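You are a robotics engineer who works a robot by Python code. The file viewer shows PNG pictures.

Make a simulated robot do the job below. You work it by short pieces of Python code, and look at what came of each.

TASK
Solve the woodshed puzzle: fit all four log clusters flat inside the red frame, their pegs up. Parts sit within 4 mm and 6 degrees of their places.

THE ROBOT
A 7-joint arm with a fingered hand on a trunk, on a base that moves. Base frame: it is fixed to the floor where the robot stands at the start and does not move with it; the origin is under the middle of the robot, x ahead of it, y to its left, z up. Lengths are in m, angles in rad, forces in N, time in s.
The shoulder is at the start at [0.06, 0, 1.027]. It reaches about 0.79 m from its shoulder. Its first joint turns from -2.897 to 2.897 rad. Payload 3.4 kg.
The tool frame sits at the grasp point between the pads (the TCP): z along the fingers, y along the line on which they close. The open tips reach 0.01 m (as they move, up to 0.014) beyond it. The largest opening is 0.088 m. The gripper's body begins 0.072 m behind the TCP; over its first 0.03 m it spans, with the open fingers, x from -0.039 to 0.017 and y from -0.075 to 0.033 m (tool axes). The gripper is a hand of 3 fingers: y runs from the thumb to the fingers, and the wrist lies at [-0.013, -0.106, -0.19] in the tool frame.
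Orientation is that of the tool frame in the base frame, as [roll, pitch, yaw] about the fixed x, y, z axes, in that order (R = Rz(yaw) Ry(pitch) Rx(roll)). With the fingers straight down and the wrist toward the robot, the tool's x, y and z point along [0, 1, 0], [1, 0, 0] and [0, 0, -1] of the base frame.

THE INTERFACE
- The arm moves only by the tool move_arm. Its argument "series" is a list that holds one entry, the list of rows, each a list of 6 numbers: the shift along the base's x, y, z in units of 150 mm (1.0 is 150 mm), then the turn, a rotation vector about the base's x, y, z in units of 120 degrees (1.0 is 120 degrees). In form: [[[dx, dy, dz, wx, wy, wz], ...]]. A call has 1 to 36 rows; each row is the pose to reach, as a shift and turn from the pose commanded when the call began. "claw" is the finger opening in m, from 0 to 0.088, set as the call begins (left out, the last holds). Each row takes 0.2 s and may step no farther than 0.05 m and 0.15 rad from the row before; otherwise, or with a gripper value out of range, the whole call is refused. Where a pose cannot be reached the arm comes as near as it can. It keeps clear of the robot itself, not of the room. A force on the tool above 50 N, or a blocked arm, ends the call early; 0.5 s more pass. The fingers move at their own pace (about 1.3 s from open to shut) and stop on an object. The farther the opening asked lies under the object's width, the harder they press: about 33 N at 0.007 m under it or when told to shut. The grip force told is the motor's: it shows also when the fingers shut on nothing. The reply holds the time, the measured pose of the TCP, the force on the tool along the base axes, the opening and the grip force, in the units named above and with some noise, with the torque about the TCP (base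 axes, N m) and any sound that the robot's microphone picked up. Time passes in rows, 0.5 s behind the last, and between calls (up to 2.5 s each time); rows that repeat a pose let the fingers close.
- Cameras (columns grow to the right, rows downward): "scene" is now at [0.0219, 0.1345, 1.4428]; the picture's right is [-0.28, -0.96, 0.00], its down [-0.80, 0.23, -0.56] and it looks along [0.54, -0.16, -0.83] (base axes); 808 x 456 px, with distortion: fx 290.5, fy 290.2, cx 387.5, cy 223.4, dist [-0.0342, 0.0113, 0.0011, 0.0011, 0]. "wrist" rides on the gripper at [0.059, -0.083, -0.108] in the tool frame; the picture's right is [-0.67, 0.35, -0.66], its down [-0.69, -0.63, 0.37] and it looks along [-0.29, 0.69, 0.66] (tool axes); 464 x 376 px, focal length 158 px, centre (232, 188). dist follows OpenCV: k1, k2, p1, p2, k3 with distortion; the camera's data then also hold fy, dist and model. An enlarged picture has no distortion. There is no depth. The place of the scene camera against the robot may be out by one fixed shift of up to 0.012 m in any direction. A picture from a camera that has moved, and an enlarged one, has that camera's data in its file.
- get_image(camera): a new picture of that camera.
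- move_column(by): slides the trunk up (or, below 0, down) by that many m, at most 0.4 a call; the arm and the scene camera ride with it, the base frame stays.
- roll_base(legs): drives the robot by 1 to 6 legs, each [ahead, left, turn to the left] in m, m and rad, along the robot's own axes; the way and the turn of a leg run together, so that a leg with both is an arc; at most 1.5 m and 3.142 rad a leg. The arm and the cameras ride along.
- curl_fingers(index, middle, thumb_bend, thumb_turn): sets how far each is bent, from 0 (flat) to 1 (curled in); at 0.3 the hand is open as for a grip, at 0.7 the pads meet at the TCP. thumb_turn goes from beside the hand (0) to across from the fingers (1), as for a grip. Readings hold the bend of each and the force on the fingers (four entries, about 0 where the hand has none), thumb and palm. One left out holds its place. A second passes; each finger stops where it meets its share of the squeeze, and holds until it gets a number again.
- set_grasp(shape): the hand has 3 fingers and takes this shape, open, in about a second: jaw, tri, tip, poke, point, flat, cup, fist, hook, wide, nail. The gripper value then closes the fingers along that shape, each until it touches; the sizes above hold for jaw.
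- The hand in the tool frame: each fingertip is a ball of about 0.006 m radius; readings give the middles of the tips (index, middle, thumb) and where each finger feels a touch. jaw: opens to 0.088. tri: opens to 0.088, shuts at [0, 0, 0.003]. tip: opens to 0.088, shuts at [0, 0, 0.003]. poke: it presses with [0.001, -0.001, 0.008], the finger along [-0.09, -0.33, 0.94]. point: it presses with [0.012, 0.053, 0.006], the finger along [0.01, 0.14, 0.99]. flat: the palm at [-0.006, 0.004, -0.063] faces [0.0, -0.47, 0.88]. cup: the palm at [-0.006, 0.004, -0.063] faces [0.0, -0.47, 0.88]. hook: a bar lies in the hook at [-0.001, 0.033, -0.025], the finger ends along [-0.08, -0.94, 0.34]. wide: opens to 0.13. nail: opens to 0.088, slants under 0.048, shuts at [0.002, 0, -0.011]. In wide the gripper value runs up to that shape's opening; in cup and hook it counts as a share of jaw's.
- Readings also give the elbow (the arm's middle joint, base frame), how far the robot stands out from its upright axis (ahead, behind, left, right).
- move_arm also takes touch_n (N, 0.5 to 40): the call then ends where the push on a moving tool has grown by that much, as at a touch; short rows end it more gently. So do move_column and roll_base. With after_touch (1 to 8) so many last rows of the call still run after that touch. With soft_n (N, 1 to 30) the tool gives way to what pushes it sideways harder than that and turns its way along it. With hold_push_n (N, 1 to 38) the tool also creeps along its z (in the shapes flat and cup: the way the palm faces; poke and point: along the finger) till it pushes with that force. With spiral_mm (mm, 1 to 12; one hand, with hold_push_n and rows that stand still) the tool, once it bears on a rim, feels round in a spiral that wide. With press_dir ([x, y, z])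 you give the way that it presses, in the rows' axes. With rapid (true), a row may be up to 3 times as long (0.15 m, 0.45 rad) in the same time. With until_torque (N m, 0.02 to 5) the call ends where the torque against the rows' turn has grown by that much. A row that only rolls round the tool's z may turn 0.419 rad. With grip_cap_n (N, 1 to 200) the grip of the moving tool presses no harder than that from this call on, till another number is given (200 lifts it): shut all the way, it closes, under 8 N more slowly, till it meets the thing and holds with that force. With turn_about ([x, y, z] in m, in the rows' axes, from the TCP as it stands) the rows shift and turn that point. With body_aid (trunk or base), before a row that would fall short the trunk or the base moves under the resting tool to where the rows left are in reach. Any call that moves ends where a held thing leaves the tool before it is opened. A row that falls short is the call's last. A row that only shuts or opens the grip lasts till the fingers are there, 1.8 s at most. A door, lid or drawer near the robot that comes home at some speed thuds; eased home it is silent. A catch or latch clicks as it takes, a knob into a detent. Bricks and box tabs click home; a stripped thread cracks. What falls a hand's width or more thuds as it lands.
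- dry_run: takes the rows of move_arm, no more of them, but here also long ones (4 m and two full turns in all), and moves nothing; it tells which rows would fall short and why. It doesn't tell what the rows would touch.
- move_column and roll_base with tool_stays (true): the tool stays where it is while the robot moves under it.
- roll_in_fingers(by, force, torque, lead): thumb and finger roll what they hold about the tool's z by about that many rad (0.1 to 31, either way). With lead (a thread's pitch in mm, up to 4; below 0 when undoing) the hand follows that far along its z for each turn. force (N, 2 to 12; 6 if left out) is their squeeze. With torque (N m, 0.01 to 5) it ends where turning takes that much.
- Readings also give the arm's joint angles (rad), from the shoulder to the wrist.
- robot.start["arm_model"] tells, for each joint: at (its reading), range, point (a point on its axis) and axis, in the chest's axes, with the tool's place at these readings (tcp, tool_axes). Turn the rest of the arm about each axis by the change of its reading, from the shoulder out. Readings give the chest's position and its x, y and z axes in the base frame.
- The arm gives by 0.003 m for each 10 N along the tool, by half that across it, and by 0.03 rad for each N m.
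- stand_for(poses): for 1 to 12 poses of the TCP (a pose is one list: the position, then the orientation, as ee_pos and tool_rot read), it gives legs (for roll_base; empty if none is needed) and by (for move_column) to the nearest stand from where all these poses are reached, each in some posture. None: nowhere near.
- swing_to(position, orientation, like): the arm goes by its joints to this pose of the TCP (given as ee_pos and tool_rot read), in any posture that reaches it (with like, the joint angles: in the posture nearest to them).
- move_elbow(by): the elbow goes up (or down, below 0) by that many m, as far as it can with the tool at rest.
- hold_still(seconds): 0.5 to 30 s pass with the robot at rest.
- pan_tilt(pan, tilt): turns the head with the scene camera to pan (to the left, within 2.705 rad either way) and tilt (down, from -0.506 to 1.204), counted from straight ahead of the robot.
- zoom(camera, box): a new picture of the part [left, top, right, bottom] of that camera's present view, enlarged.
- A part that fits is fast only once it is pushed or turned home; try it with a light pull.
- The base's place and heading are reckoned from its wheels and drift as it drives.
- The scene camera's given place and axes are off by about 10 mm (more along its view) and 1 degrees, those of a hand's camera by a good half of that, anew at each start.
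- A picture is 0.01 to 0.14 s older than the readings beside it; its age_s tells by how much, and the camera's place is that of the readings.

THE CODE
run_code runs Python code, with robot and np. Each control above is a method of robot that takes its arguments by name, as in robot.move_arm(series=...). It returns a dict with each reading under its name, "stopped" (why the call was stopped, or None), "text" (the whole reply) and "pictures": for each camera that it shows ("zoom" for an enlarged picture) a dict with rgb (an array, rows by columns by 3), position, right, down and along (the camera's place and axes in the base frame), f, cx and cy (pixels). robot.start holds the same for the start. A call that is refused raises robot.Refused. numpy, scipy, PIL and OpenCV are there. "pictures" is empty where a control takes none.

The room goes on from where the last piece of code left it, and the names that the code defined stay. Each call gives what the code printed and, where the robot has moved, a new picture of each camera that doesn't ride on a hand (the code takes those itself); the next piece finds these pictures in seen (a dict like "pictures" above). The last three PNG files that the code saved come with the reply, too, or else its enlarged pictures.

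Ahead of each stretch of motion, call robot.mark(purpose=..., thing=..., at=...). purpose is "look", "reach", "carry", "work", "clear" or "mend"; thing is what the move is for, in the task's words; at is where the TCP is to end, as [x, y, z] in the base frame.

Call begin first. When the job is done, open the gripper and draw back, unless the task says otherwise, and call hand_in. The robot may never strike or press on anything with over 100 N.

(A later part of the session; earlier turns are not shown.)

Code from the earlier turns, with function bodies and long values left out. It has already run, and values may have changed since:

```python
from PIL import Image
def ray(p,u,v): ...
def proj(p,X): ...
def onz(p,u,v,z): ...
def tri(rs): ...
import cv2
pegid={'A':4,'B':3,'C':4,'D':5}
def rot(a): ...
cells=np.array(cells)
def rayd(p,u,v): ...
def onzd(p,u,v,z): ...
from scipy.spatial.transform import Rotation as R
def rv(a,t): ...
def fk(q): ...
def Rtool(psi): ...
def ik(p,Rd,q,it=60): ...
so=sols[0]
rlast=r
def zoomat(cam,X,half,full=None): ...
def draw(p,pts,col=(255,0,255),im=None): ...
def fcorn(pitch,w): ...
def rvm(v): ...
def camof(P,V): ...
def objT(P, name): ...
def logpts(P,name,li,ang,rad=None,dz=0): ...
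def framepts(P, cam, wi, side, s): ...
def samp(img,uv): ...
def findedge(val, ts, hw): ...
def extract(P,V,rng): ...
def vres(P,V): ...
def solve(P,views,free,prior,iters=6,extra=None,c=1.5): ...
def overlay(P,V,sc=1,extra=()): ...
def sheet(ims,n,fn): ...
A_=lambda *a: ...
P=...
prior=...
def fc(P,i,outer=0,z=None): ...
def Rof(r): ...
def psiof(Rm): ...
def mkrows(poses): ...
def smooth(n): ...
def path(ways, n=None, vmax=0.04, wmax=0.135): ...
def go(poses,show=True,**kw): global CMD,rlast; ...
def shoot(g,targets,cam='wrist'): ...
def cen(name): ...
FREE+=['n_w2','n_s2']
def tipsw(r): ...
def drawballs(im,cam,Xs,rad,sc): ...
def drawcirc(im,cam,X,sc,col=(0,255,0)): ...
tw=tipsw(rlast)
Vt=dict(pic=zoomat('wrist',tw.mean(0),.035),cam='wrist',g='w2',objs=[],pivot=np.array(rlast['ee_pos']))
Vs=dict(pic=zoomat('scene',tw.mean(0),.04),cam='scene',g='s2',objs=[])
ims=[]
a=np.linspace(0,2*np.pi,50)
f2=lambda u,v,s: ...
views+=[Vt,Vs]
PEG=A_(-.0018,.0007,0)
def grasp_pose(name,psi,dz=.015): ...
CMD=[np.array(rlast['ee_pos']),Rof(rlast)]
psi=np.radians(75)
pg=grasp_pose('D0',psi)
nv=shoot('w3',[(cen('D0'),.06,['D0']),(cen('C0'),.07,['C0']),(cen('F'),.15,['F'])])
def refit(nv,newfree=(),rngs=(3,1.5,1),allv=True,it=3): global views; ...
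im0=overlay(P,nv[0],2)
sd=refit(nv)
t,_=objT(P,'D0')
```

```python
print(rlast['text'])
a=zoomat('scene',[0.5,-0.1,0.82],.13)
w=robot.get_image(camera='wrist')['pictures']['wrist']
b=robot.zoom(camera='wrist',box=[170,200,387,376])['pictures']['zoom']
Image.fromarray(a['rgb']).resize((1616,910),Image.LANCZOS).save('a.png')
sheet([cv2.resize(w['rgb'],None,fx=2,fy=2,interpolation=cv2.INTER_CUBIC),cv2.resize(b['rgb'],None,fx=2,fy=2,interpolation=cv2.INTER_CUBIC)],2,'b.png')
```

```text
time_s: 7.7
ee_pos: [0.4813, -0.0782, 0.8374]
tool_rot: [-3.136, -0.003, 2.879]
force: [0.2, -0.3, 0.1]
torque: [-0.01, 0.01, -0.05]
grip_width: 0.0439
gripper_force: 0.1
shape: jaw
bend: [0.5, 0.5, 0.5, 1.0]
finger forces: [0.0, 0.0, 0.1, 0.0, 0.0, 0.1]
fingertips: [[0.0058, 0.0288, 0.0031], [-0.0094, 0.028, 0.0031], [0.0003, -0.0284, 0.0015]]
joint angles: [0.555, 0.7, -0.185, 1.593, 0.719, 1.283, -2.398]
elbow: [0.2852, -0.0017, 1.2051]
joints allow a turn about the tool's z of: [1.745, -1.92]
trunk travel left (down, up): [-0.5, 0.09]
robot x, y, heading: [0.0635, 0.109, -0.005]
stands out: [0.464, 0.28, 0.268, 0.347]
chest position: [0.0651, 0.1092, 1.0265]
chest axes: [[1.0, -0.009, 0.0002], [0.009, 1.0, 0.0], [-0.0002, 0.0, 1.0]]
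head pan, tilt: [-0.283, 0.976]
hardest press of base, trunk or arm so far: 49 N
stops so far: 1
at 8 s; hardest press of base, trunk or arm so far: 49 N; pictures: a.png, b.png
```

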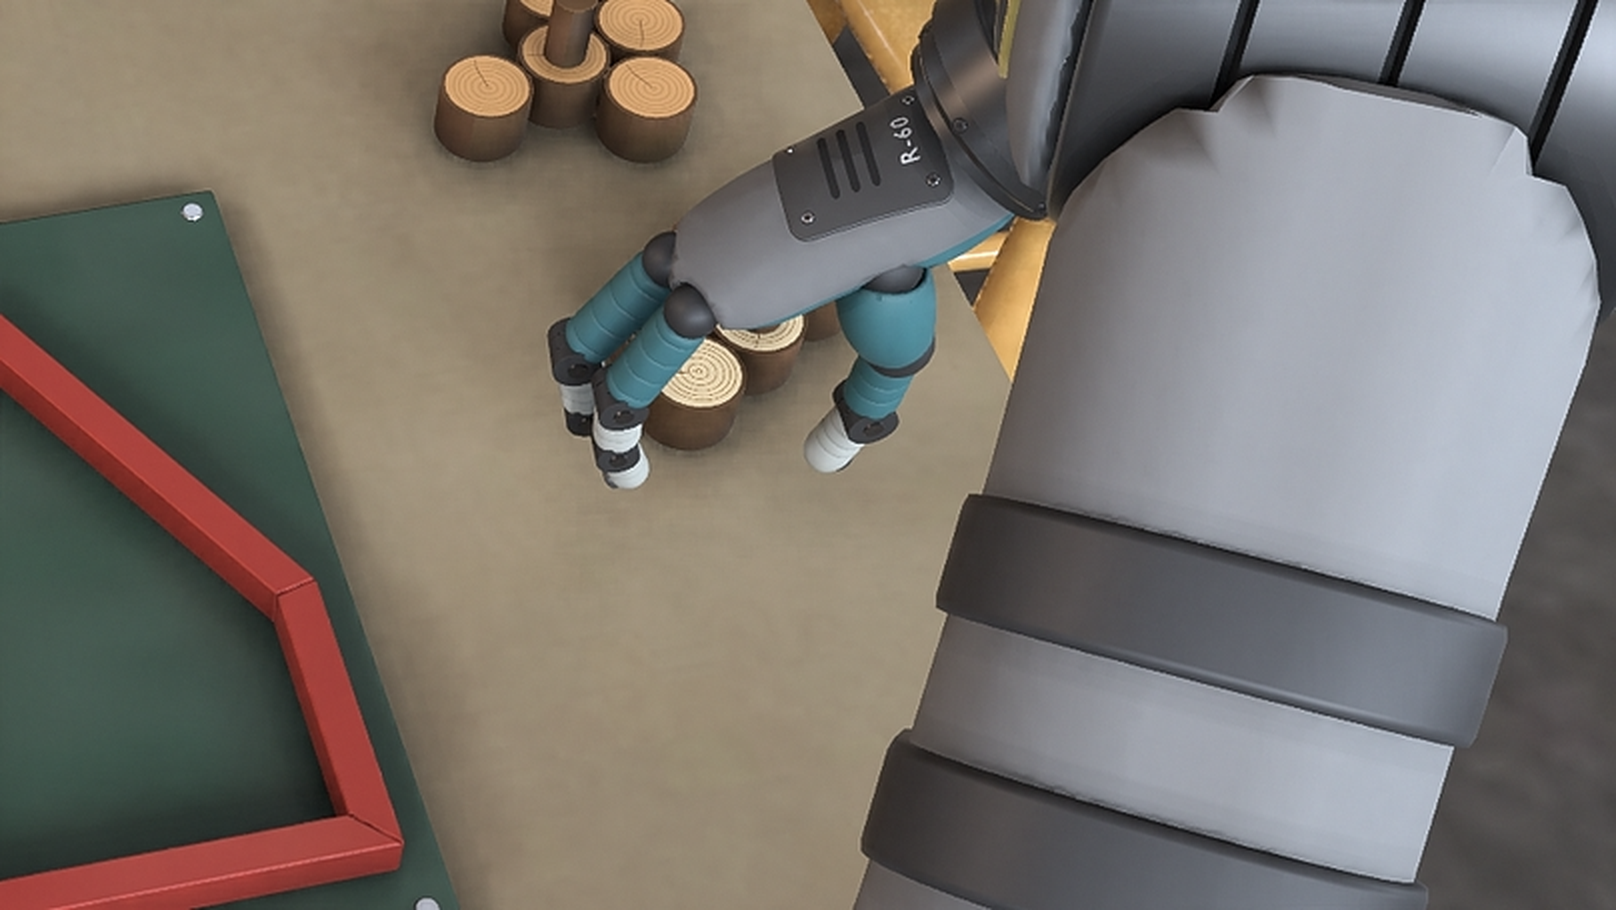

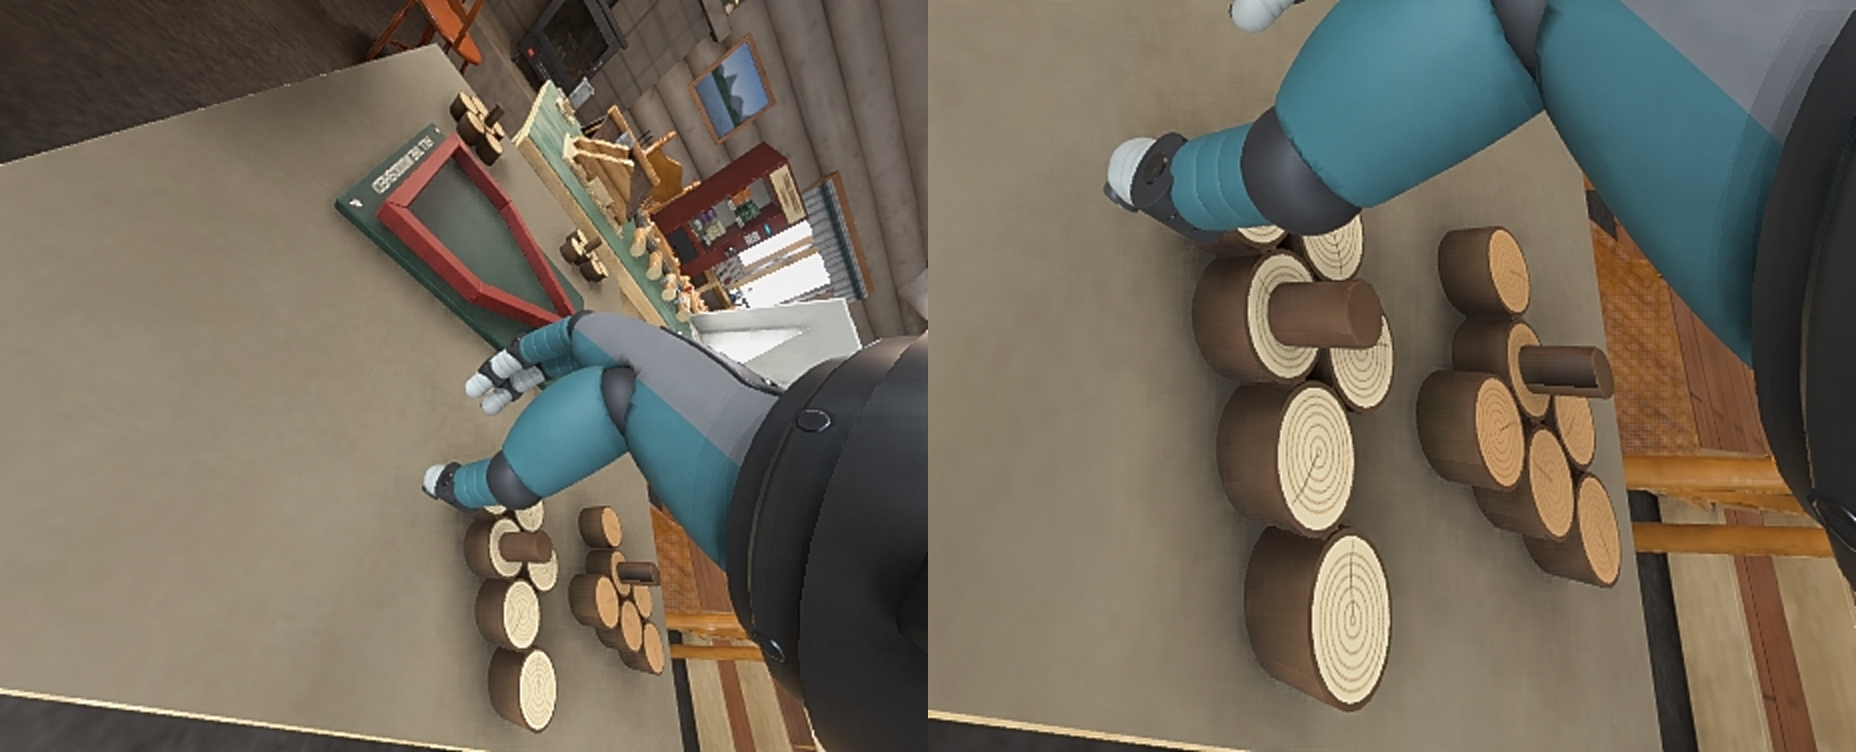

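```python
views=[V for V in views if not (V['g']=='w3' and V['objs']==['D0'])]
P['D0b']=P['D0']+[.06,-.02,0]
V=dict(pic=b,cam='wrist',g='w3',objs=['D0b'],obs=[],pivot=np.array(rlast['ee_pos']))
V['pts']=[(lambda P,i=i:logpts(P,'D0b',np.array([i-1]),np.zeros(1),0)[0],f2(u-928,v,2),2.) for i,(u,v) in {3:(1318,457),1:(1353,620),2:(1362,360)}.items()]
solve(P,[V],['D0b'],prior,10,c=50);V['pts']=[]
V2=dict(pic=a,cam='scene',g='s3',objs=['D0b','C0','F'],obs=[]);P['n_s3']=np.zeros(6);prior['n_s3']=prior['n_s2']
sd=refit([V,V2],['D0b'])
for k in ['cam_wrist','D0','D0b','C0','F','zt','zb','zf','n_w3']: print(k,P[k],sd[k])
sheet([overlay(P,V,1.5),overlay(P,V2,1.1)],2,'ow.png')
psi=np.radians(75);pg=grasp_pose('D0b',psi);print(pg)
```

```text
med res [0.19, 0.2]
cam_wrist [-0.0028  0.0024 -0.0087  0.0016 -0.0028 -0.0061] [0.0007 0.0009 0.001  0.0039 0.0023 0.004 ]
D0 [ 0.4844 -0.078  -0.0016] [0.0006 0.0005 0.006 ]
D0b [ 0.5357 -0.1174 -0.0286] [0.0007 0.0006 0.0063]
C0 [ 0.6553 -0.1059 -0.2988] [0.0008 0.0012 0.006 ]
F [ 0.4301  0.1339 -1.6497] [0.0012 0.0007 0.006 ]
zt [0.8019] [0.0011]
zb [0.8093] [0.0011]
zf [0.8238] [0.0011]
n_w3 [ 0.0003  0.0004  0.0003 -0.0003 -0.0012  0.0002] [0.0003 0.0003 0.0003 0.0008 0.0008 0.0009]
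[ 0.5338 -0.1176  0.8369]
at 8 s; hardest press of base, trunk or arm so far: 49 N; pictures: ow.png
```

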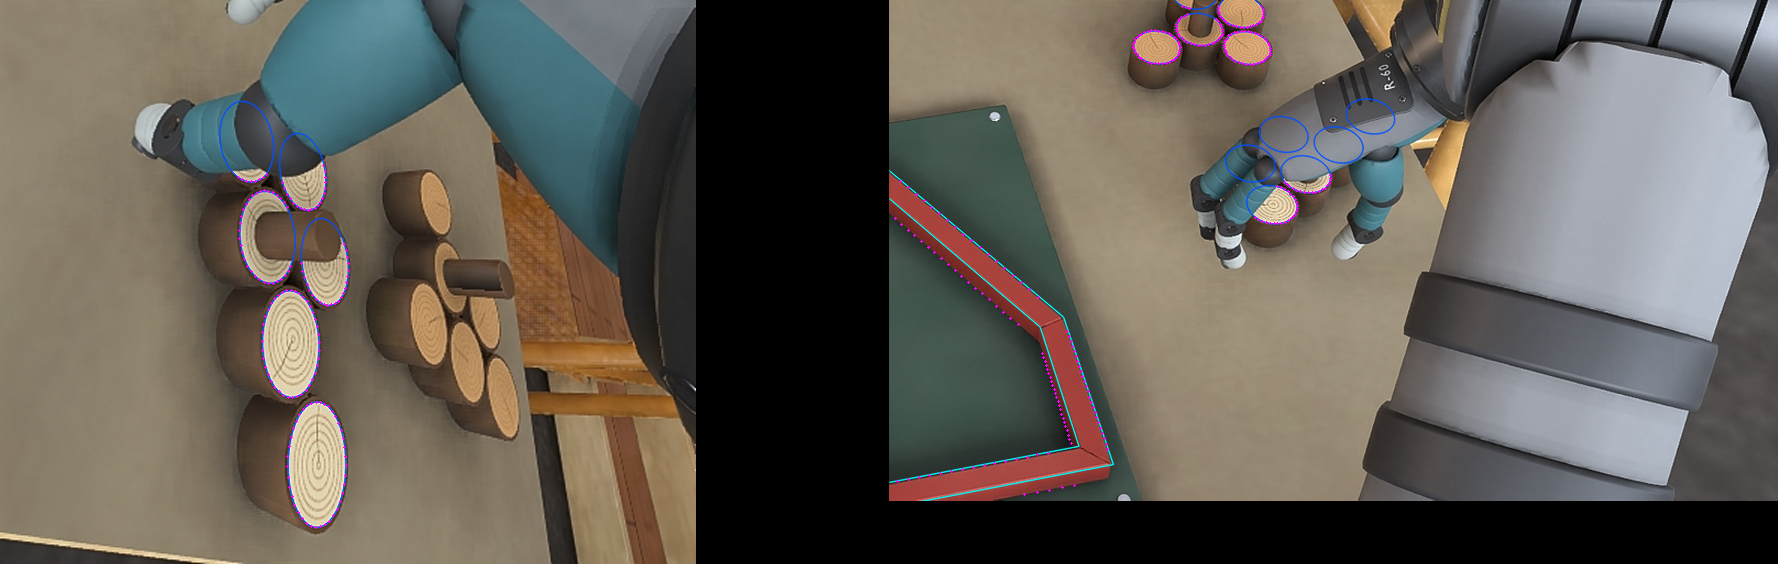

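```python
robot.mark(purpose='mend',thing='peg of the pale log cluster, which has shifted',at=pg.tolist())
ps=path([((CMD[0]+pg)/2+[0,0,.025],psi),(pg,psi)],n=6)
print(robot.dry_run(series=[mkrows(ps)])['text'])
r=go(ps)
nv=shoot('w4',[(cen('D0b'),.06,['D0b']),(cen('C0'),.07,['C0']),(cen('F'),.15,['F'])])
im0=overlay(P,nv[0],2)
sd=refit(nv)
for k in ['cam_wrist','D0b','F','zt','zb','zf','n_w4']: print(k,P[k],sd[k])
t,_=objT(P,'D0b');print('peg in tool',Rof(rlast).T@(t-rlast['ee_pos']))
sheet([im0,overlay(P,nv[0],2)],2,'ow.png')
```

```text
every row is in reach
fingertips at the last pose, as now bent (base frame): [[0.537, -0.089, 0.834], [0.55, -0.093, 0.834], [0.527, -0.145, 0.836]]
{'time_s': 9.5, 'ee_pos': [0.5334, -0.1177, 0.8381], 'tool_rot': [-3.136, -0.004, 2.881], 'force': [-0.3, 0.0, 0.0], 'torque': [0.0, 0.01, 0.0], 'grip_width': 0.0439, 'gripper_force': 0.1, 'joint angles': [0.588, 0.939, -0.169, 1.168, 0.712, 1.429, -2.276], 'stopped': None}
psi 75.07 | chest position: [0.0652, 0.1091, 1.0265] / chest axes: [[1.0, -0.009, 0.0001], [0.009, 1.0, 0.0001], [-0.0001, -0.0001, 1.0]] / head pan, tilt: [-0.283, 0.976] / hardest press of base, trunk or arm so far: 49 N / stops so far: 1
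med res [0.18, 0.27, 0.16]
cam_wrist [-0.0029  0.0022 -0.0087  0.0012 -0.0021 -0.0055] [0.0007 0.0008 0.001  0.0033 0.0019 0.0033]
D0b [ 0.5357 -0.1174 -0.0301] [0.0007 0.0005 0.0051]
F [ 0.4303  0.1339 -1.6506] [0.0011 0.0006 0.005 ]
zt [0.8019] [0.0011]
zb [0.8093] [0.0011]
zf [0.8238] [0.0011]
n_w4 [-0.      0.0001 -0.      0.0008 -0.0007  0.0002] [0.0003 0.0003 0.0003 0.0007 0.0008 0.0008]
peg in tool [-0.0022  0.001   0.0161]
at 9 s; hardest press of base, trunk or arm so far: 49 N; pictures: scene, ow.png
```

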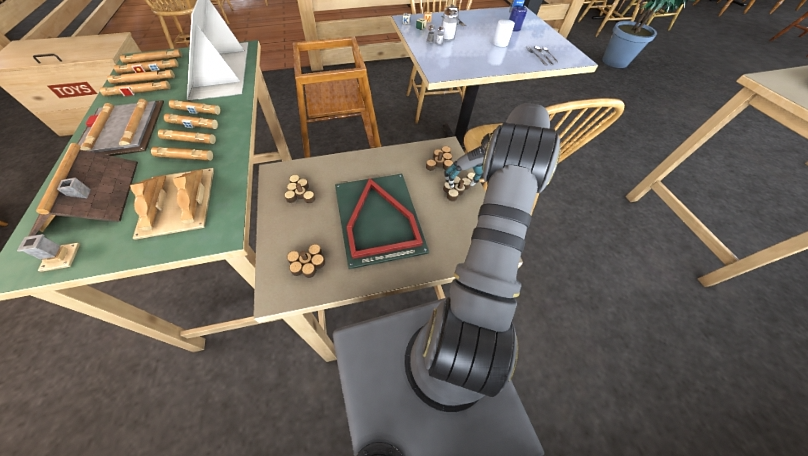

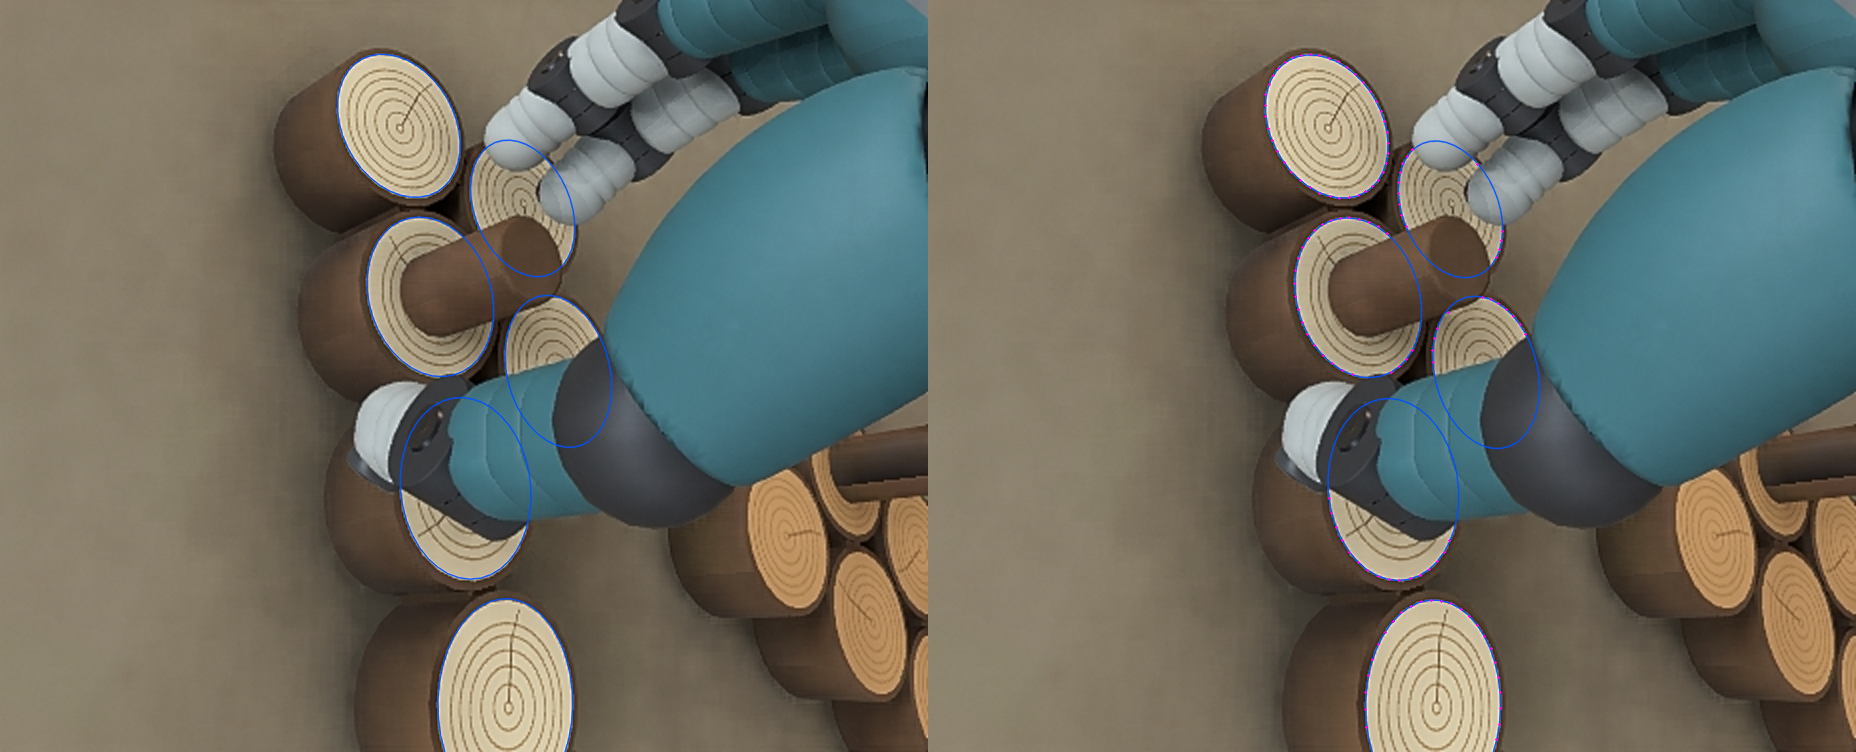

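```python
robot.mark(purpose='reach',thing='peg of the pale log cluster',at=(pg-[0,0,.002]).tolist())
r=go([(pg-[0,0,.002],Rtool(psi))]*5,claw=0.0,grip_cap_n=18)
print(r['fingertips'],r['finger forces'],r['bend'])
def held(name,g,init,extra=(),rngs=(4,2,1)):
    # fit the pose of the held cluster in the wrist picture
    P[name]=np.array(init,float)
    nv=shoot(g,[(cen(name),.06,[name])]+list(extra))
    V=nv[0]
    for i,rng in enumerate(rngs):
        extract(P,V,rng);pr=dict(prior);pr[name]=(np.array(init),A_(.01,.01,.005,.1,.01 if i==0 else .1,.01 if i==0 else .1))
        sd=solve(P,[V],[name],pr,4)
    t,Ro=objT(P,name);Rt=Rof(rlast)
    print(name,P[name],sd[name],'res',np.median(np.abs(vres(P,V))),len(vres(P,V)))
    inh=(Rt.T@(t-rlast['ee_pos']),Rt.T@Ro);print('peg in tool',inh[0],'tilt deg',np.degrees(P[name][4:]))
    return nv,inh
t,_=objT(P,'D0b')
nv,inh=held('Dh1','w5',np.r_[t,P['D0b'][2],0,0])
sheet([overlay(P,nv[0],2)],1,'ow.png')
```

```text
{'time_s': 11.1, 'ee_pos': [0.5345, -0.1173, 0.8344], 'tool_rot': [-3.136, -0.003, 2.879], 'force': [-0.2, 1.1, 1.0], 'torque': [0.01, 0.01, -0.01], 'grip_width': 0.0061, 'gripper_force': 3.6, 'joint angles': [0.59, 0.942, -0.169, 1.169, 0.712, 1.424, -2.278], 'stopped': None}
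psi 74.96 | robot x, y, heading: [0.0635, 0.109, -0.005] / stands out: [0.518, 0.28, 0.268, 0.387] / chest position: [0.0652, 0.1092, 1.0266] / chest axes: [[1.0, -0.009, 0.0001], [0.009, 1.0, 0.0], [-0.0001, 0.0, 1.0]] / head pan, tilt: [-0.283, 0.976] / hardest press of base, trunk or arm so far: 49 N / stops so far: 1
[[0.0058, 0.0071, 0.0044], [-0.0081, 0.007, 0.0042], [-0.0004, -0.0142, 0.0035]] [1.3, 1.0, 0.0, 0.0, 1.6, 0.0] [0.67, 0.68, 0.64, 1.0]
Dh1 [ 0.5363 -0.1211  0.8217  0.0141  0.0013 -0.0011] [0.0001 0.0001 0.0002 0.0039 0.0051 0.0049] res 0.18352329893412556 120
peg in tool [-0.0028 -0.0032  0.0127] tilt deg [ 0.0736 -0.0639]
at 11 s; hardest press of base, trunk or arm so far: 49 N; pictures: scene, ow.png
```

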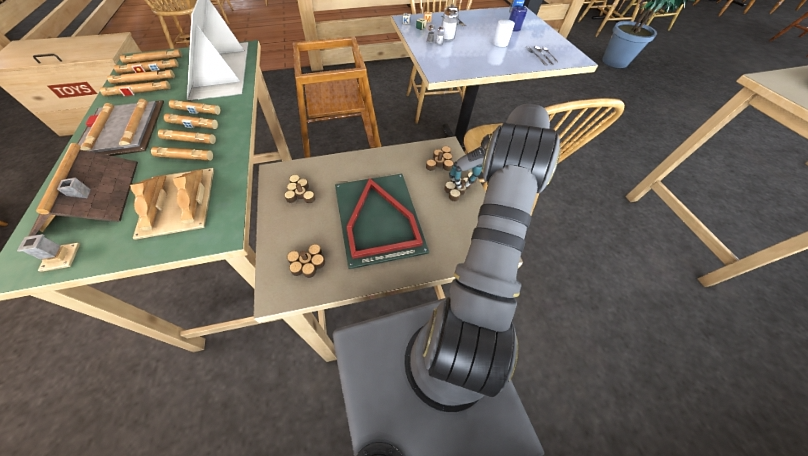

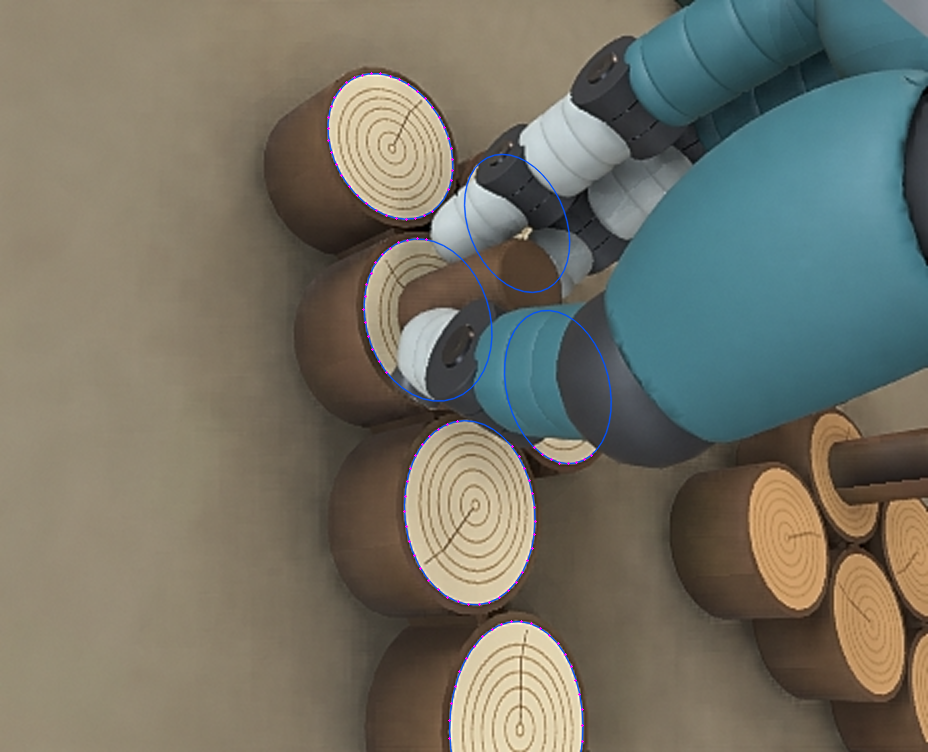

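```python
pl_=CMD[0]+[0,0,.04]
robot.mark(purpose='carry',thing='pale log cluster',at=pl_.tolist())
r=go([(CMD[0]+[0,0,z],Rtool(psi)) for z in (0.002,0.008,.018,.030,.04)])
print(r['fingertips'],r['finger forces'],r['bend'])
def predict(inh):
    Rt=Rof(rlast);t=np.array(rlast['ee_pos'])+Rt@inh[0];Ro=Rt@inh[1]
    z=Ro[:,2];ax=np.cross([0,0,1.],z);tl=ax/max(1e-9,np.linalg.norm(ax))*np.arccos(min(1,z[2]));Ry=rvm(tl).T@Ro
    return np.r_[t,np.arctan2(Ry[1,0],Ry[0,0]),tl[:2]]
nv,inh=held('Dh2','w6',predict(inh))
sheet([overlay(P,nv[0],2)],1,'ow.png')
```

```text
{'time_s': 12.3, 'ee_pos': [0.5344, -0.1174, 0.8424], 'tool_rot': [-3.136, -0.003, 2.879], 'force': [-1.0, 0.2, -0.2], 'torque': [0.01, 0.05, -0.01], 'grip_width': 0.0002, 'gripper_force': 7.0, 'joint angles': [0.592, 0.929, -0.166, 1.168, 0.705, 1.436, -2.269], 'stopped': 'stopped in row 4: the held thing left the tool; the commanded pose is now the measured one'}
psi 74.96 | chest position: [0.0653, 0.1091, 1.0265] / chest axes: [[1.0, -0.009, 0.0], [0.009, 1.0, 0.0001], [0.0, -0.0001, 1.0]] / head pan, tilt: [-0.283, 0.976] / hardest press of base, trunk or arm so far: 49 N / stops so far: 1 / stopped in row 4: the held thing left the tool; the commanded pose is now the measured one
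[[0.0058, 0.0032, 0.0042], [-0.0089, 0.0025, 0.0028], [0.0003, -0.0077, 0.002]] [0.1, 0.0, 0.1, 0.1, 0.1, 0.0] [0.7, 0.71, 0.7, 1.0]
Dh2 [ 0.5311 -0.1209  0.834  -0.0293 -0.0496  0.0026] [0.0014 0.0009 0.002  0.0227 0.0408 0.0174] res 1.0684597879426012 12
peg in tool [ 0.0022 -0.0042  0.0085] tilt deg [-2.8427  0.1466]
at 12 s; hardest press of base, trunk or arm so far: 49 N; pictures: scene, ow.png
```

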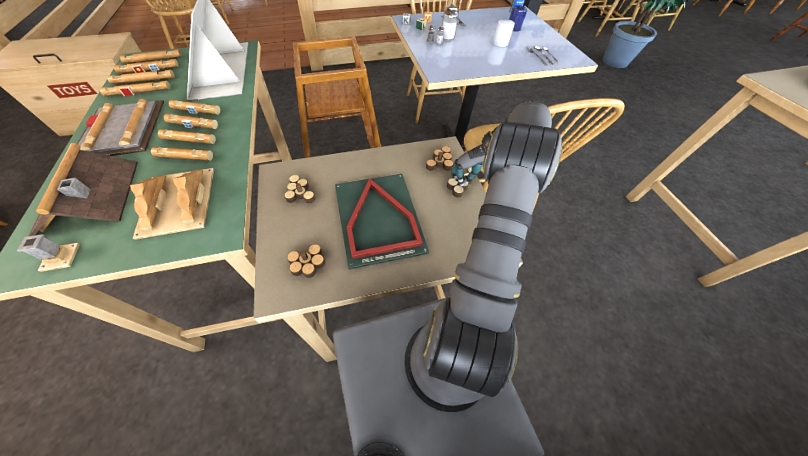

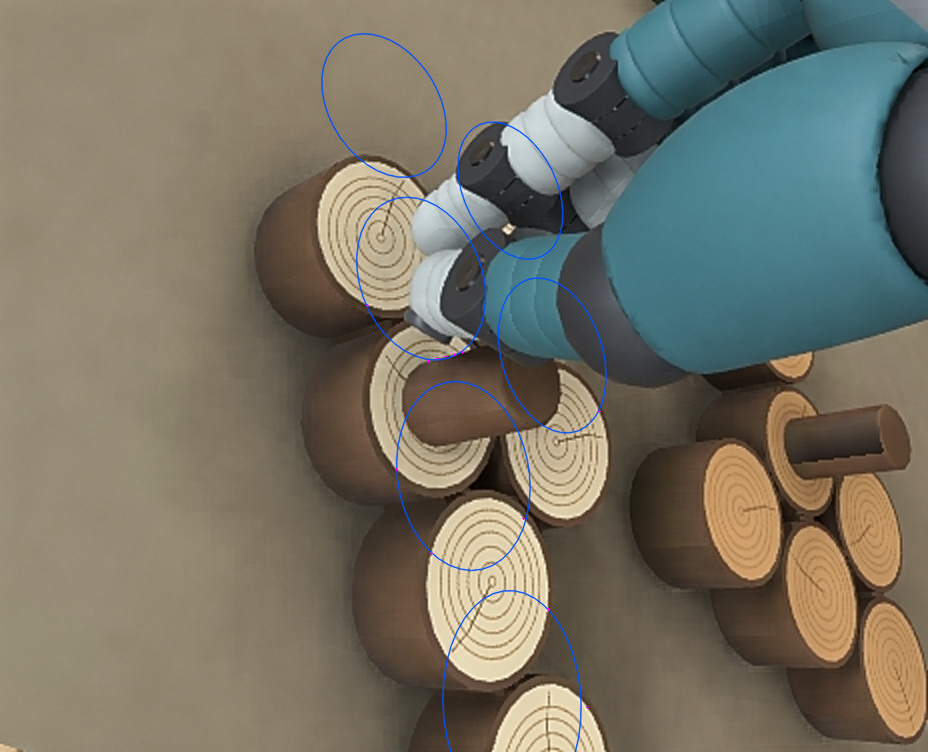

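```python
print(rlast['text'])
V=nv[0];V['objs']=['D0c'];V['obs']=[];P['D0c']=P['D0b']+[.01,-.01,0]
V['pts']=[(lambda P,i=i:logpts(P,'D0c',np.array([i-1]),np.zeros(1),0)[0],f2(u,v,2),2.) for i,(u,v) in {3:(491,581),6:(381,237),2:(557,441)}.items()]
solve(P,[V],['D0c'],prior,10,c=50);V['pts']=[]
for rng in (3,1.5,1):
    extract(P,V,rng);solve(P,[V],['D0c'],prior,3)
t,_=objT(P,'D0c');print(P['D0c'],'peg in tool',Rof(rlast).T@(t-rlast['ee_pos']))
tw=tipsw(rlast)
Vt2=dict(pic=zoomat('wrist',tw.mean(0),.03),cam='wrist',g='w6',objs=[],pivot=np.array(rlast['ee_pos']))
Vs2=dict(pic=zoomat('scene',tw.mean(0)+[0,0,.01],.04),cam='scene',g='s3',objs=[])
sheet([overlay(P,V,1.5),drawballs(overlay(P,Vt2,1.5),camof(P,Vt2),tw,.006,1.5)],2,'ow.png')
sheet([drawballs(overlay(P,Vs2,1.5),camof(P,Vs2),tw,.006,1.5)],1,'os.png')
```

```text
time_s: 12.3
ee_pos: [0.5344, -0.1174, 0.8424]
tool_rot: [-3.136, -0.003, 2.879]
force: [-1.0, 0.2, -0.2]
torque: [0.01, 0.05, -0.01]
grip_width: 0.0002
gripper_force: 7.0
shape: jaw
bend: [0.7, 0.71, 0.7, 1.0]
finger forces: [0.1, 0.0, 0.1, 0.1, 0.1, 0.0]
fingertips: [[0.0058, 0.0032, 0.0042], [-0.0089, 0.0025, 0.0028], [0.0003, -0.0077, 0.002]]
joint angles: [0.592, 0.929, -0.166, 1.168, 0.705, 1.436, -2.269]
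elbow: [0.3107, -0.0253, 1.1555]
joints allow a turn about the tool's z of: [1.92, -1.222]
trunk travel left (down, up): [-0.5, 0.09]
robot x, y, heading: [0.0635, 0.109, -0.005]
stands out: [0.518, 0.28, 0.268, 0.388]
chest position: [0.0653, 0.1091, 1.0265]
chest axes: [[1.0, -0.009, 0.0], [0.009, 1.0, 0.0001], [0.0, -0.0001, 1.0]]
head pan, tilt: [-0.283, 0.976]
hardest press of base, trunk or arm so far: 49 N
stops so far: 1
stopped in row 4: the held thing left the tool; the commanded pose is now the measured one
[ 0.5465 -0.1341  0.132 ] peg in tool [-0.0161 -0.0129  0.0205]
at 12 s; hardest press of base, trunk or arm so far: 49 N; pictures: ow.png, os.png
```

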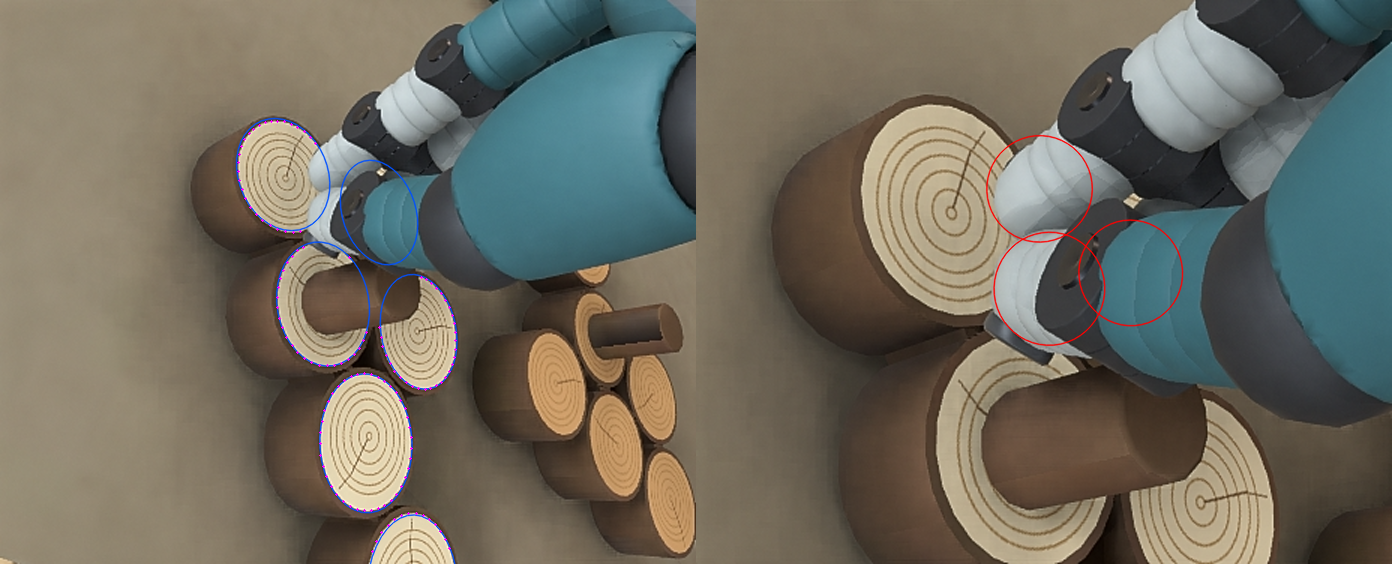

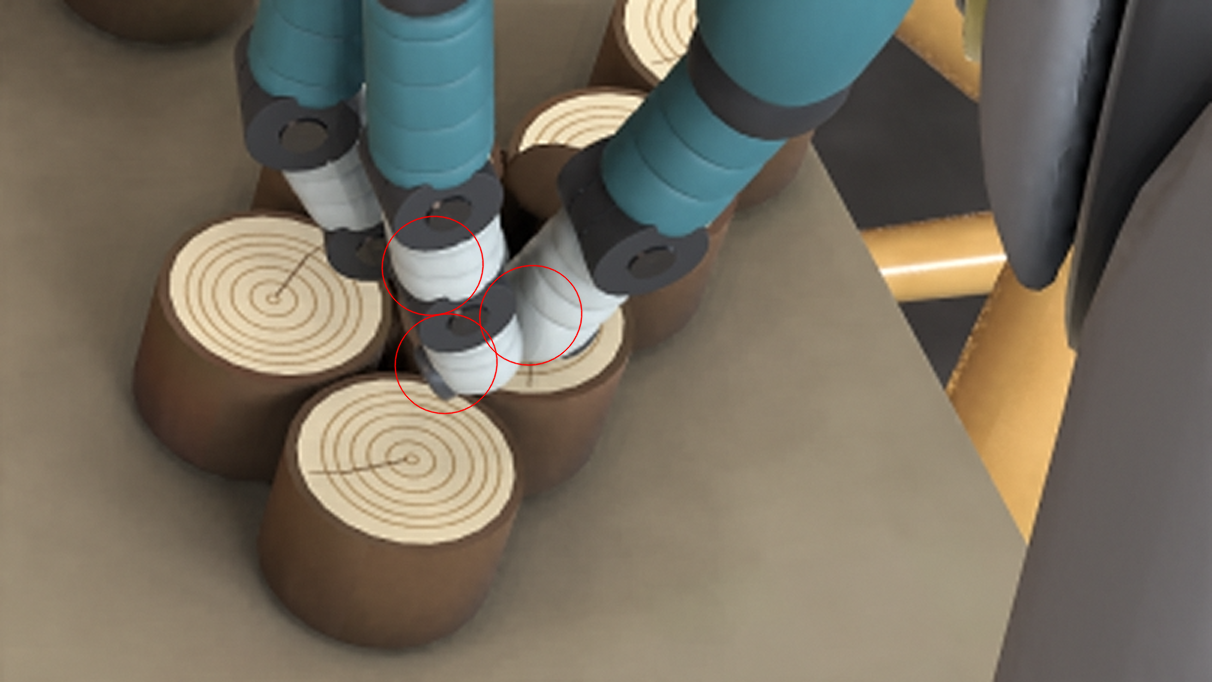

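```python
def go(poses,show=True,**kw):
    global CMD,rlast
    r=robot.move_arm(series=[mkrows(poses)],**kw);rlast=r;LOG.append(r)
    if r['stopped'] and 'commanded pose is now' in r['text']: CMD=[np.array(r['ee_pos']),Rof(r)]
    else: CMD=[poses[-1][0].copy(),poses[-1][1].copy()]
    if show:
        skip=('shape','elbow','trunk','robot x','stands','chest','head pan','joints allow')
        print('psi',round(np.degrees(psiof(Rof(r))),2),' | '.join(l for l in r['text'].split('\n') if not l.startswith(skip)))
    return r
LOG=[]
PEG=A_(-.0016,-.002,0)
psi=np.radians(45);pg=grasp_pose('D0c',psi,.0155);print(pg)
def target(k):
    m,ci,_=so[k];xy=P['F'][:2]+rot(P['F'][2])@cells[ci]*P['pitch'][0]
    return np.r_[xy,P['zb'][0]+P['lh'][0]],(P['F'][2]+m*np.pi/3+np.pi)%(2*np.pi)-np.pi
tp,ta=target('D');print(tp,np.degrees(ta))
ps=path([(CMD[0]+[0,0,.025],np.radians(72)),(pg+[0,0,.03],psi),(pg,psi)],n=9)
test=ps+[(pg+[0,0,.05],psi),((pg+tp)/2+[0,0,.07],np.radians(-36)),(tp+[0,0,.05],np.radians(-117)),(tp+[0,0,.015],np.radians(-117))]
print(robot.dry_run(series=[mkrows(test)])['text'])
robot.mark(purpose='mend',thing='peg of the pale log cluster, after the slip',at=pg.tolist())
r=go(ps,claw=0.036)
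nv=shoot('w7',[(cen('D0c'),.06,['D0c']),(cen('C0'),.07,['C0']),(cen('F'),.15,['F']),(cen('A0'),.07,['A0'])])
im0=overlay(P,nv[0],2)
sd=refit(nv+[V],['D0c'])
for k in ['cam_wrist','D0c','F','zt','zb','zf','n_w7']: print(k,P[k],sd[k])
t,_=objT(P,'D0c');print('peg in tool',Rof(rlast).T@(t-rlast['ee_pos']))
sheet([im0,overlay(P,nv[0],2)],2,'ow.png')
```

```text
[ 0.5468 -0.1316  0.8374]
[0.5612 0.1385 0.8293] -154.57271775007172
Traceback (most recent call last):
  File "code24", line 20, in <module>
    print(robot.dry_run(series=[mkrows(test)])['text'])
                                ~~~~~~^^^^^^
ValueError: matmul: Input operand 0 does not have enough dimensions (has 0, gufunc core with signature (n?,k),(k,m?)->(n?,m?) requires 1)
at 12 s; hardest press of base, trunk or arm so far: 49 N; pictures: none, as the robot has not moved
```

```python
RT=lambda d:Rtool(np.radians(d))
test=ps+[(pg+[0,0,.05],Rtool(psi)),((pg+tp)/2+[0,0,.07],RT(-36)),(tp+[0,0,.05],RT(-117)),(tp+[0,0,.015],RT(-117))]
dr=robot.dry_run(series=[mkrows(test)])['text'];print(dr)
assert dr.startswith('every row')
robot.mark(purpose='mend',thing='peg of the pale log cluster, after the slip',at=pg.tolist())
r=go(ps,claw=0.036)
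nv=shoot('w7',[(cen('D0c'),.06,['D0c']),(cen('C0'),.07,['C0']),(cen('F'),.15,['F']),(cen('A0'),.07,['A0'])])
im0=overlay(P,nv[0],2)
sd=refit(nv+[V],['D0c'])
for k in ['cam_wrist','D0c','F','zt','zb','zf','n_w7']: print(k,P[k],sd[k])
t,_=objT(P,'D0c');print('peg in tool',Rof(rlast).T@(t-rlast['ee_pos']))
sheet([im0,overlay(P,nv[0],2)],2,'ow.png')
```

```text
would fall short: row 12, 13 (row 12: joint 6, 7 at its end (1 is at the shoulder); short by 0.02 m and 0.75 rad; another posture of the arm reaches the last pose; with body_aid the robot looks for a place from which the rows are in reach)
fingertips at the last pose, as now bent (base frame): [[0.565, 0.133, 0.841], [0.552, 0.14, 0.842], [0.563, 0.143, 0.842]]
Traceback (most recent call last):
  File "code25", line 5, in <module>
    assert dr.startswith('every row')
           ~~~~~~~~~~~~~^^^^^^^^^^^^^
AssertionError
at 12 s; hardest press of base, trunk or arm so far: 49 N; pictures: scene
```

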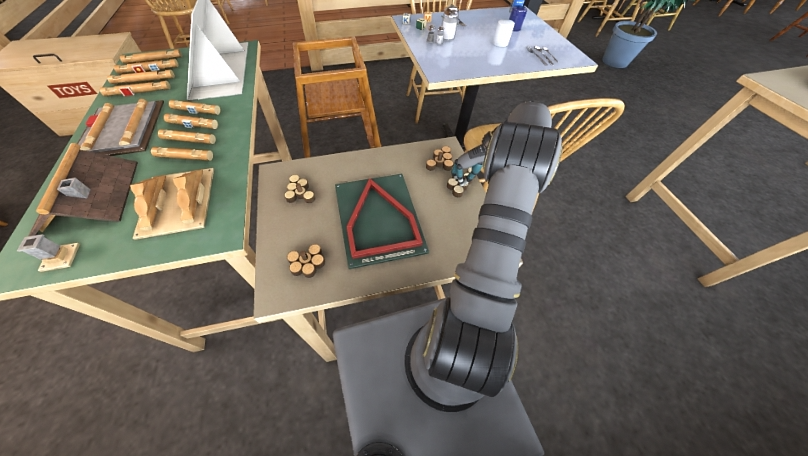

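```python
def mkrows(poses):
    out=[];prev=np.zeros(3)
    for p,Rm in poses:
        w=R.from_matrix(Rm@CMD[1].T).as_rotvec();n=np.linalg.norm(w)
        if n>1e-6:
            alt=w/n*(n-2*np.pi)
            if np.linalg.norm(alt-prev)<np.linalg.norm(w-prev): w=alt
        prev=w;out.append([float(x) for x in np.r_[(p-CMD[0])/.15,w/(2*np.pi/3)]])
    return out
dr=robot.dry_run(series=[mkrows(test)])['text'];print(dr)
assert dr.startswith('every row')
robot.mark(purpose='mend',thing='peg of the pale log cluster, after the slip',at=pg.tolist())
r=go(ps,claw=0.036)
nv=shoot('w7',[(cen('D0c'),.06,['D0c']),(cen('C0'),.07,['C0']),(cen('F'),.15,['F']),(cen('A0'),.07,['A0'])])
im0=overlay(P,nv[0],2)
sd=refit(nv+[V],['D0c'])
for k in ['cam_wrist','D0c','F','zt','zb','zf','n_w7']: print(k,P[k],sd[k])
t,_=objT(P,'D0c');print('peg in tool',Rof(rlast).T@(t-rlast['ee_pos']))
sheet([im0,overlay(P,nv[0],2)],2,'ow.png')
```

```text
every row is in reach
fingertips at the last pose, as now bent (base frame): [[0.565, 0.133, 0.841], [0.552, 0.14, 0.842], [0.563, 0.143, 0.842]]
psi 45.22 time_s: 14.7 | ee_pos: [0.5464, -0.1315, 0.8375] | tool_rot: [3.139, -0.001, 2.36] | force: [0.2, -0.2, 0.2] | torque: [-0.03, 0.0, -0.01] | grip_width: 0.0351 | gripper_force: 0.1 | bend: [0.54, 0.54, 0.55, 1.0] | finger forces: [0.0, 0.0, 0.0, 0.0, 0.0, 0.1] | fingertips: [[0.0051, 0.024, 0.0027], [-0.0091, 0.0241, 0.0033], [0.0007, -0.0234, 0.0022]] | joint angles: [0.606, 0.81, -0.182, 1.401, 0.897, 1.115, -2.019] | hardest press of base, trunk or arm so far: 49 N | stops so far: 1
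med res [0.19, None, 0.11, 0.34, 0.23]
cam_wrist [-0.0024  0.0026 -0.0089  0.0031 -0.0035 -0.0077] [0.0007 0.0007 0.0009 0.0029 0.0017 0.0029]
D0c [ 0.5481 -0.1339  0.135 ] [0.0006 0.0005 0.0043]
F [ 0.4297  0.1342 -1.6473] [0.001  0.0006 0.0043]
zt [0.8015] [0.001]
zb [0.809] [0.0011]
zf [0.8234] [0.0011]
n_w7 [ 0.0001 -0.0002  0.0003 -0.0004  0.0005 -0.0001] [0.0003 0.0003 0.0002 0.0006 0.0008 0.0007]
peg in tool [-0.0029 -0.0005  0.016 ]
at 15 s; hardest press of base, trunk or arm so far: 49 N; pictures: scene, ow.png
```

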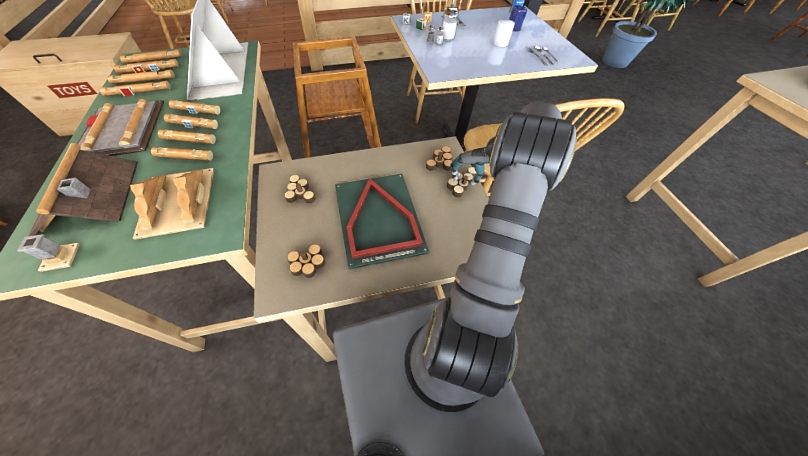

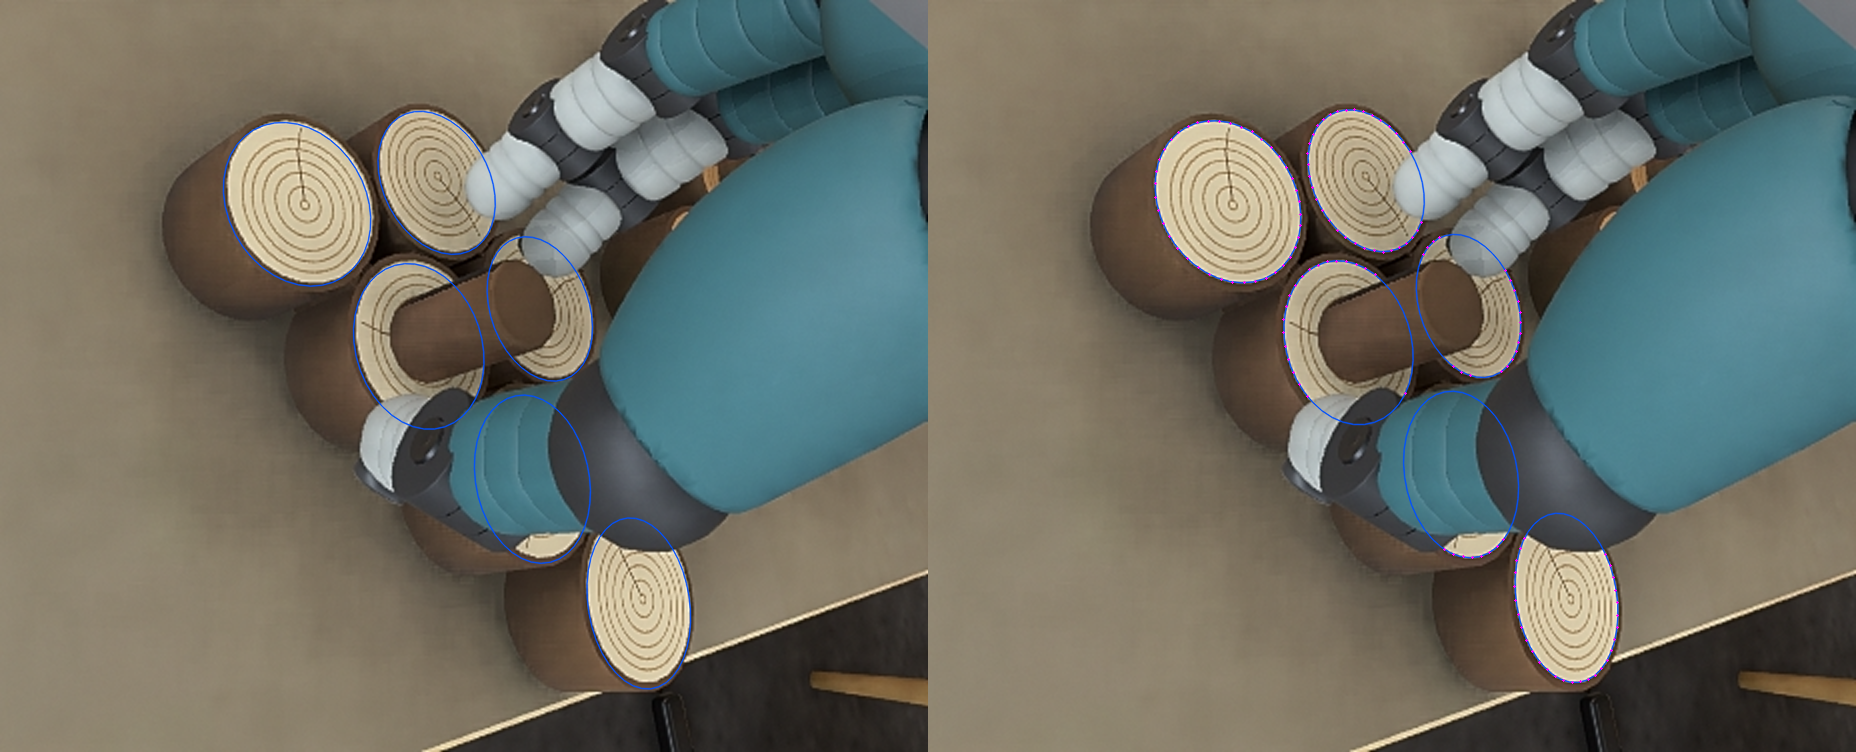

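```python
cur=Rof(rlast).T@(t-rlast['ee_pos'])
d=Rtool(psi)@A_(cur[0]+.0008,cur[1]+.002,0);pg=CMD[0]+d;print(d)
robot.mark(purpose='mend',thing='peg of the pale log cluster, gripping anew',at=pg.tolist())
r=go([(pg,Rtool(psi))]*8,claw=0.0,grip_cap_n=10)
nv,inh=held('Dh1','w8',np.r_[t,P['D0c'][2],0,0])
sheet([overlay(P,nv[0],2)],1,'ow.png')
```

```text
[ 0.0025 -0.0004  0.    ]
psi 45.22 time_s: 16.6 | ee_pos: [0.5492, -0.132, 0.837] | tool_rot: [3.139, -0.001, 2.36] | force: [-0.1, -0.1, 0.1] | mean force: [-0.08, 0.08, 0.12] | torque: [0.05, -0.06, -0.01] | grip_width: 0.0053 | gripper_force: 6.8 | bend: [0.67, 0.7, 0.65, 1.0] | finger forces: [5.8, 1.9, 0.0, 0.0, 7.2, 0.1] | fingertips: [[0.0051, 0.0078, 0.0042], [-0.01, 0.0059, 0.0032], [-0.0003, -0.0117, 0.0017]] | touch: [[0.0027, 0.0045, 0.0042], [-0.0061, 0.0031, 0.0025], [-0.0004, -0.0078, 0.0024]] | joint angles: [0.604, 0.82, -0.182, 1.386, 0.895, 1.119, -2.012] | hardest press of base, trunk or arm so far: 49 N | stops so far: 1
Dh1 [ 0.5495 -0.1328  0.8213  0.1612 -0.0035  0.0026] [0.0002 0.0001 0.0002 0.0025 0.0027 0.0045] res 0.1676892684399034 149
peg in tool [-0.0008 -0.0004  0.0157] tilt deg [-0.1986  0.1514]
at 17 s; hardest press of base, trunk or arm so far: 49 N; pictures: scene, ow.png
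```

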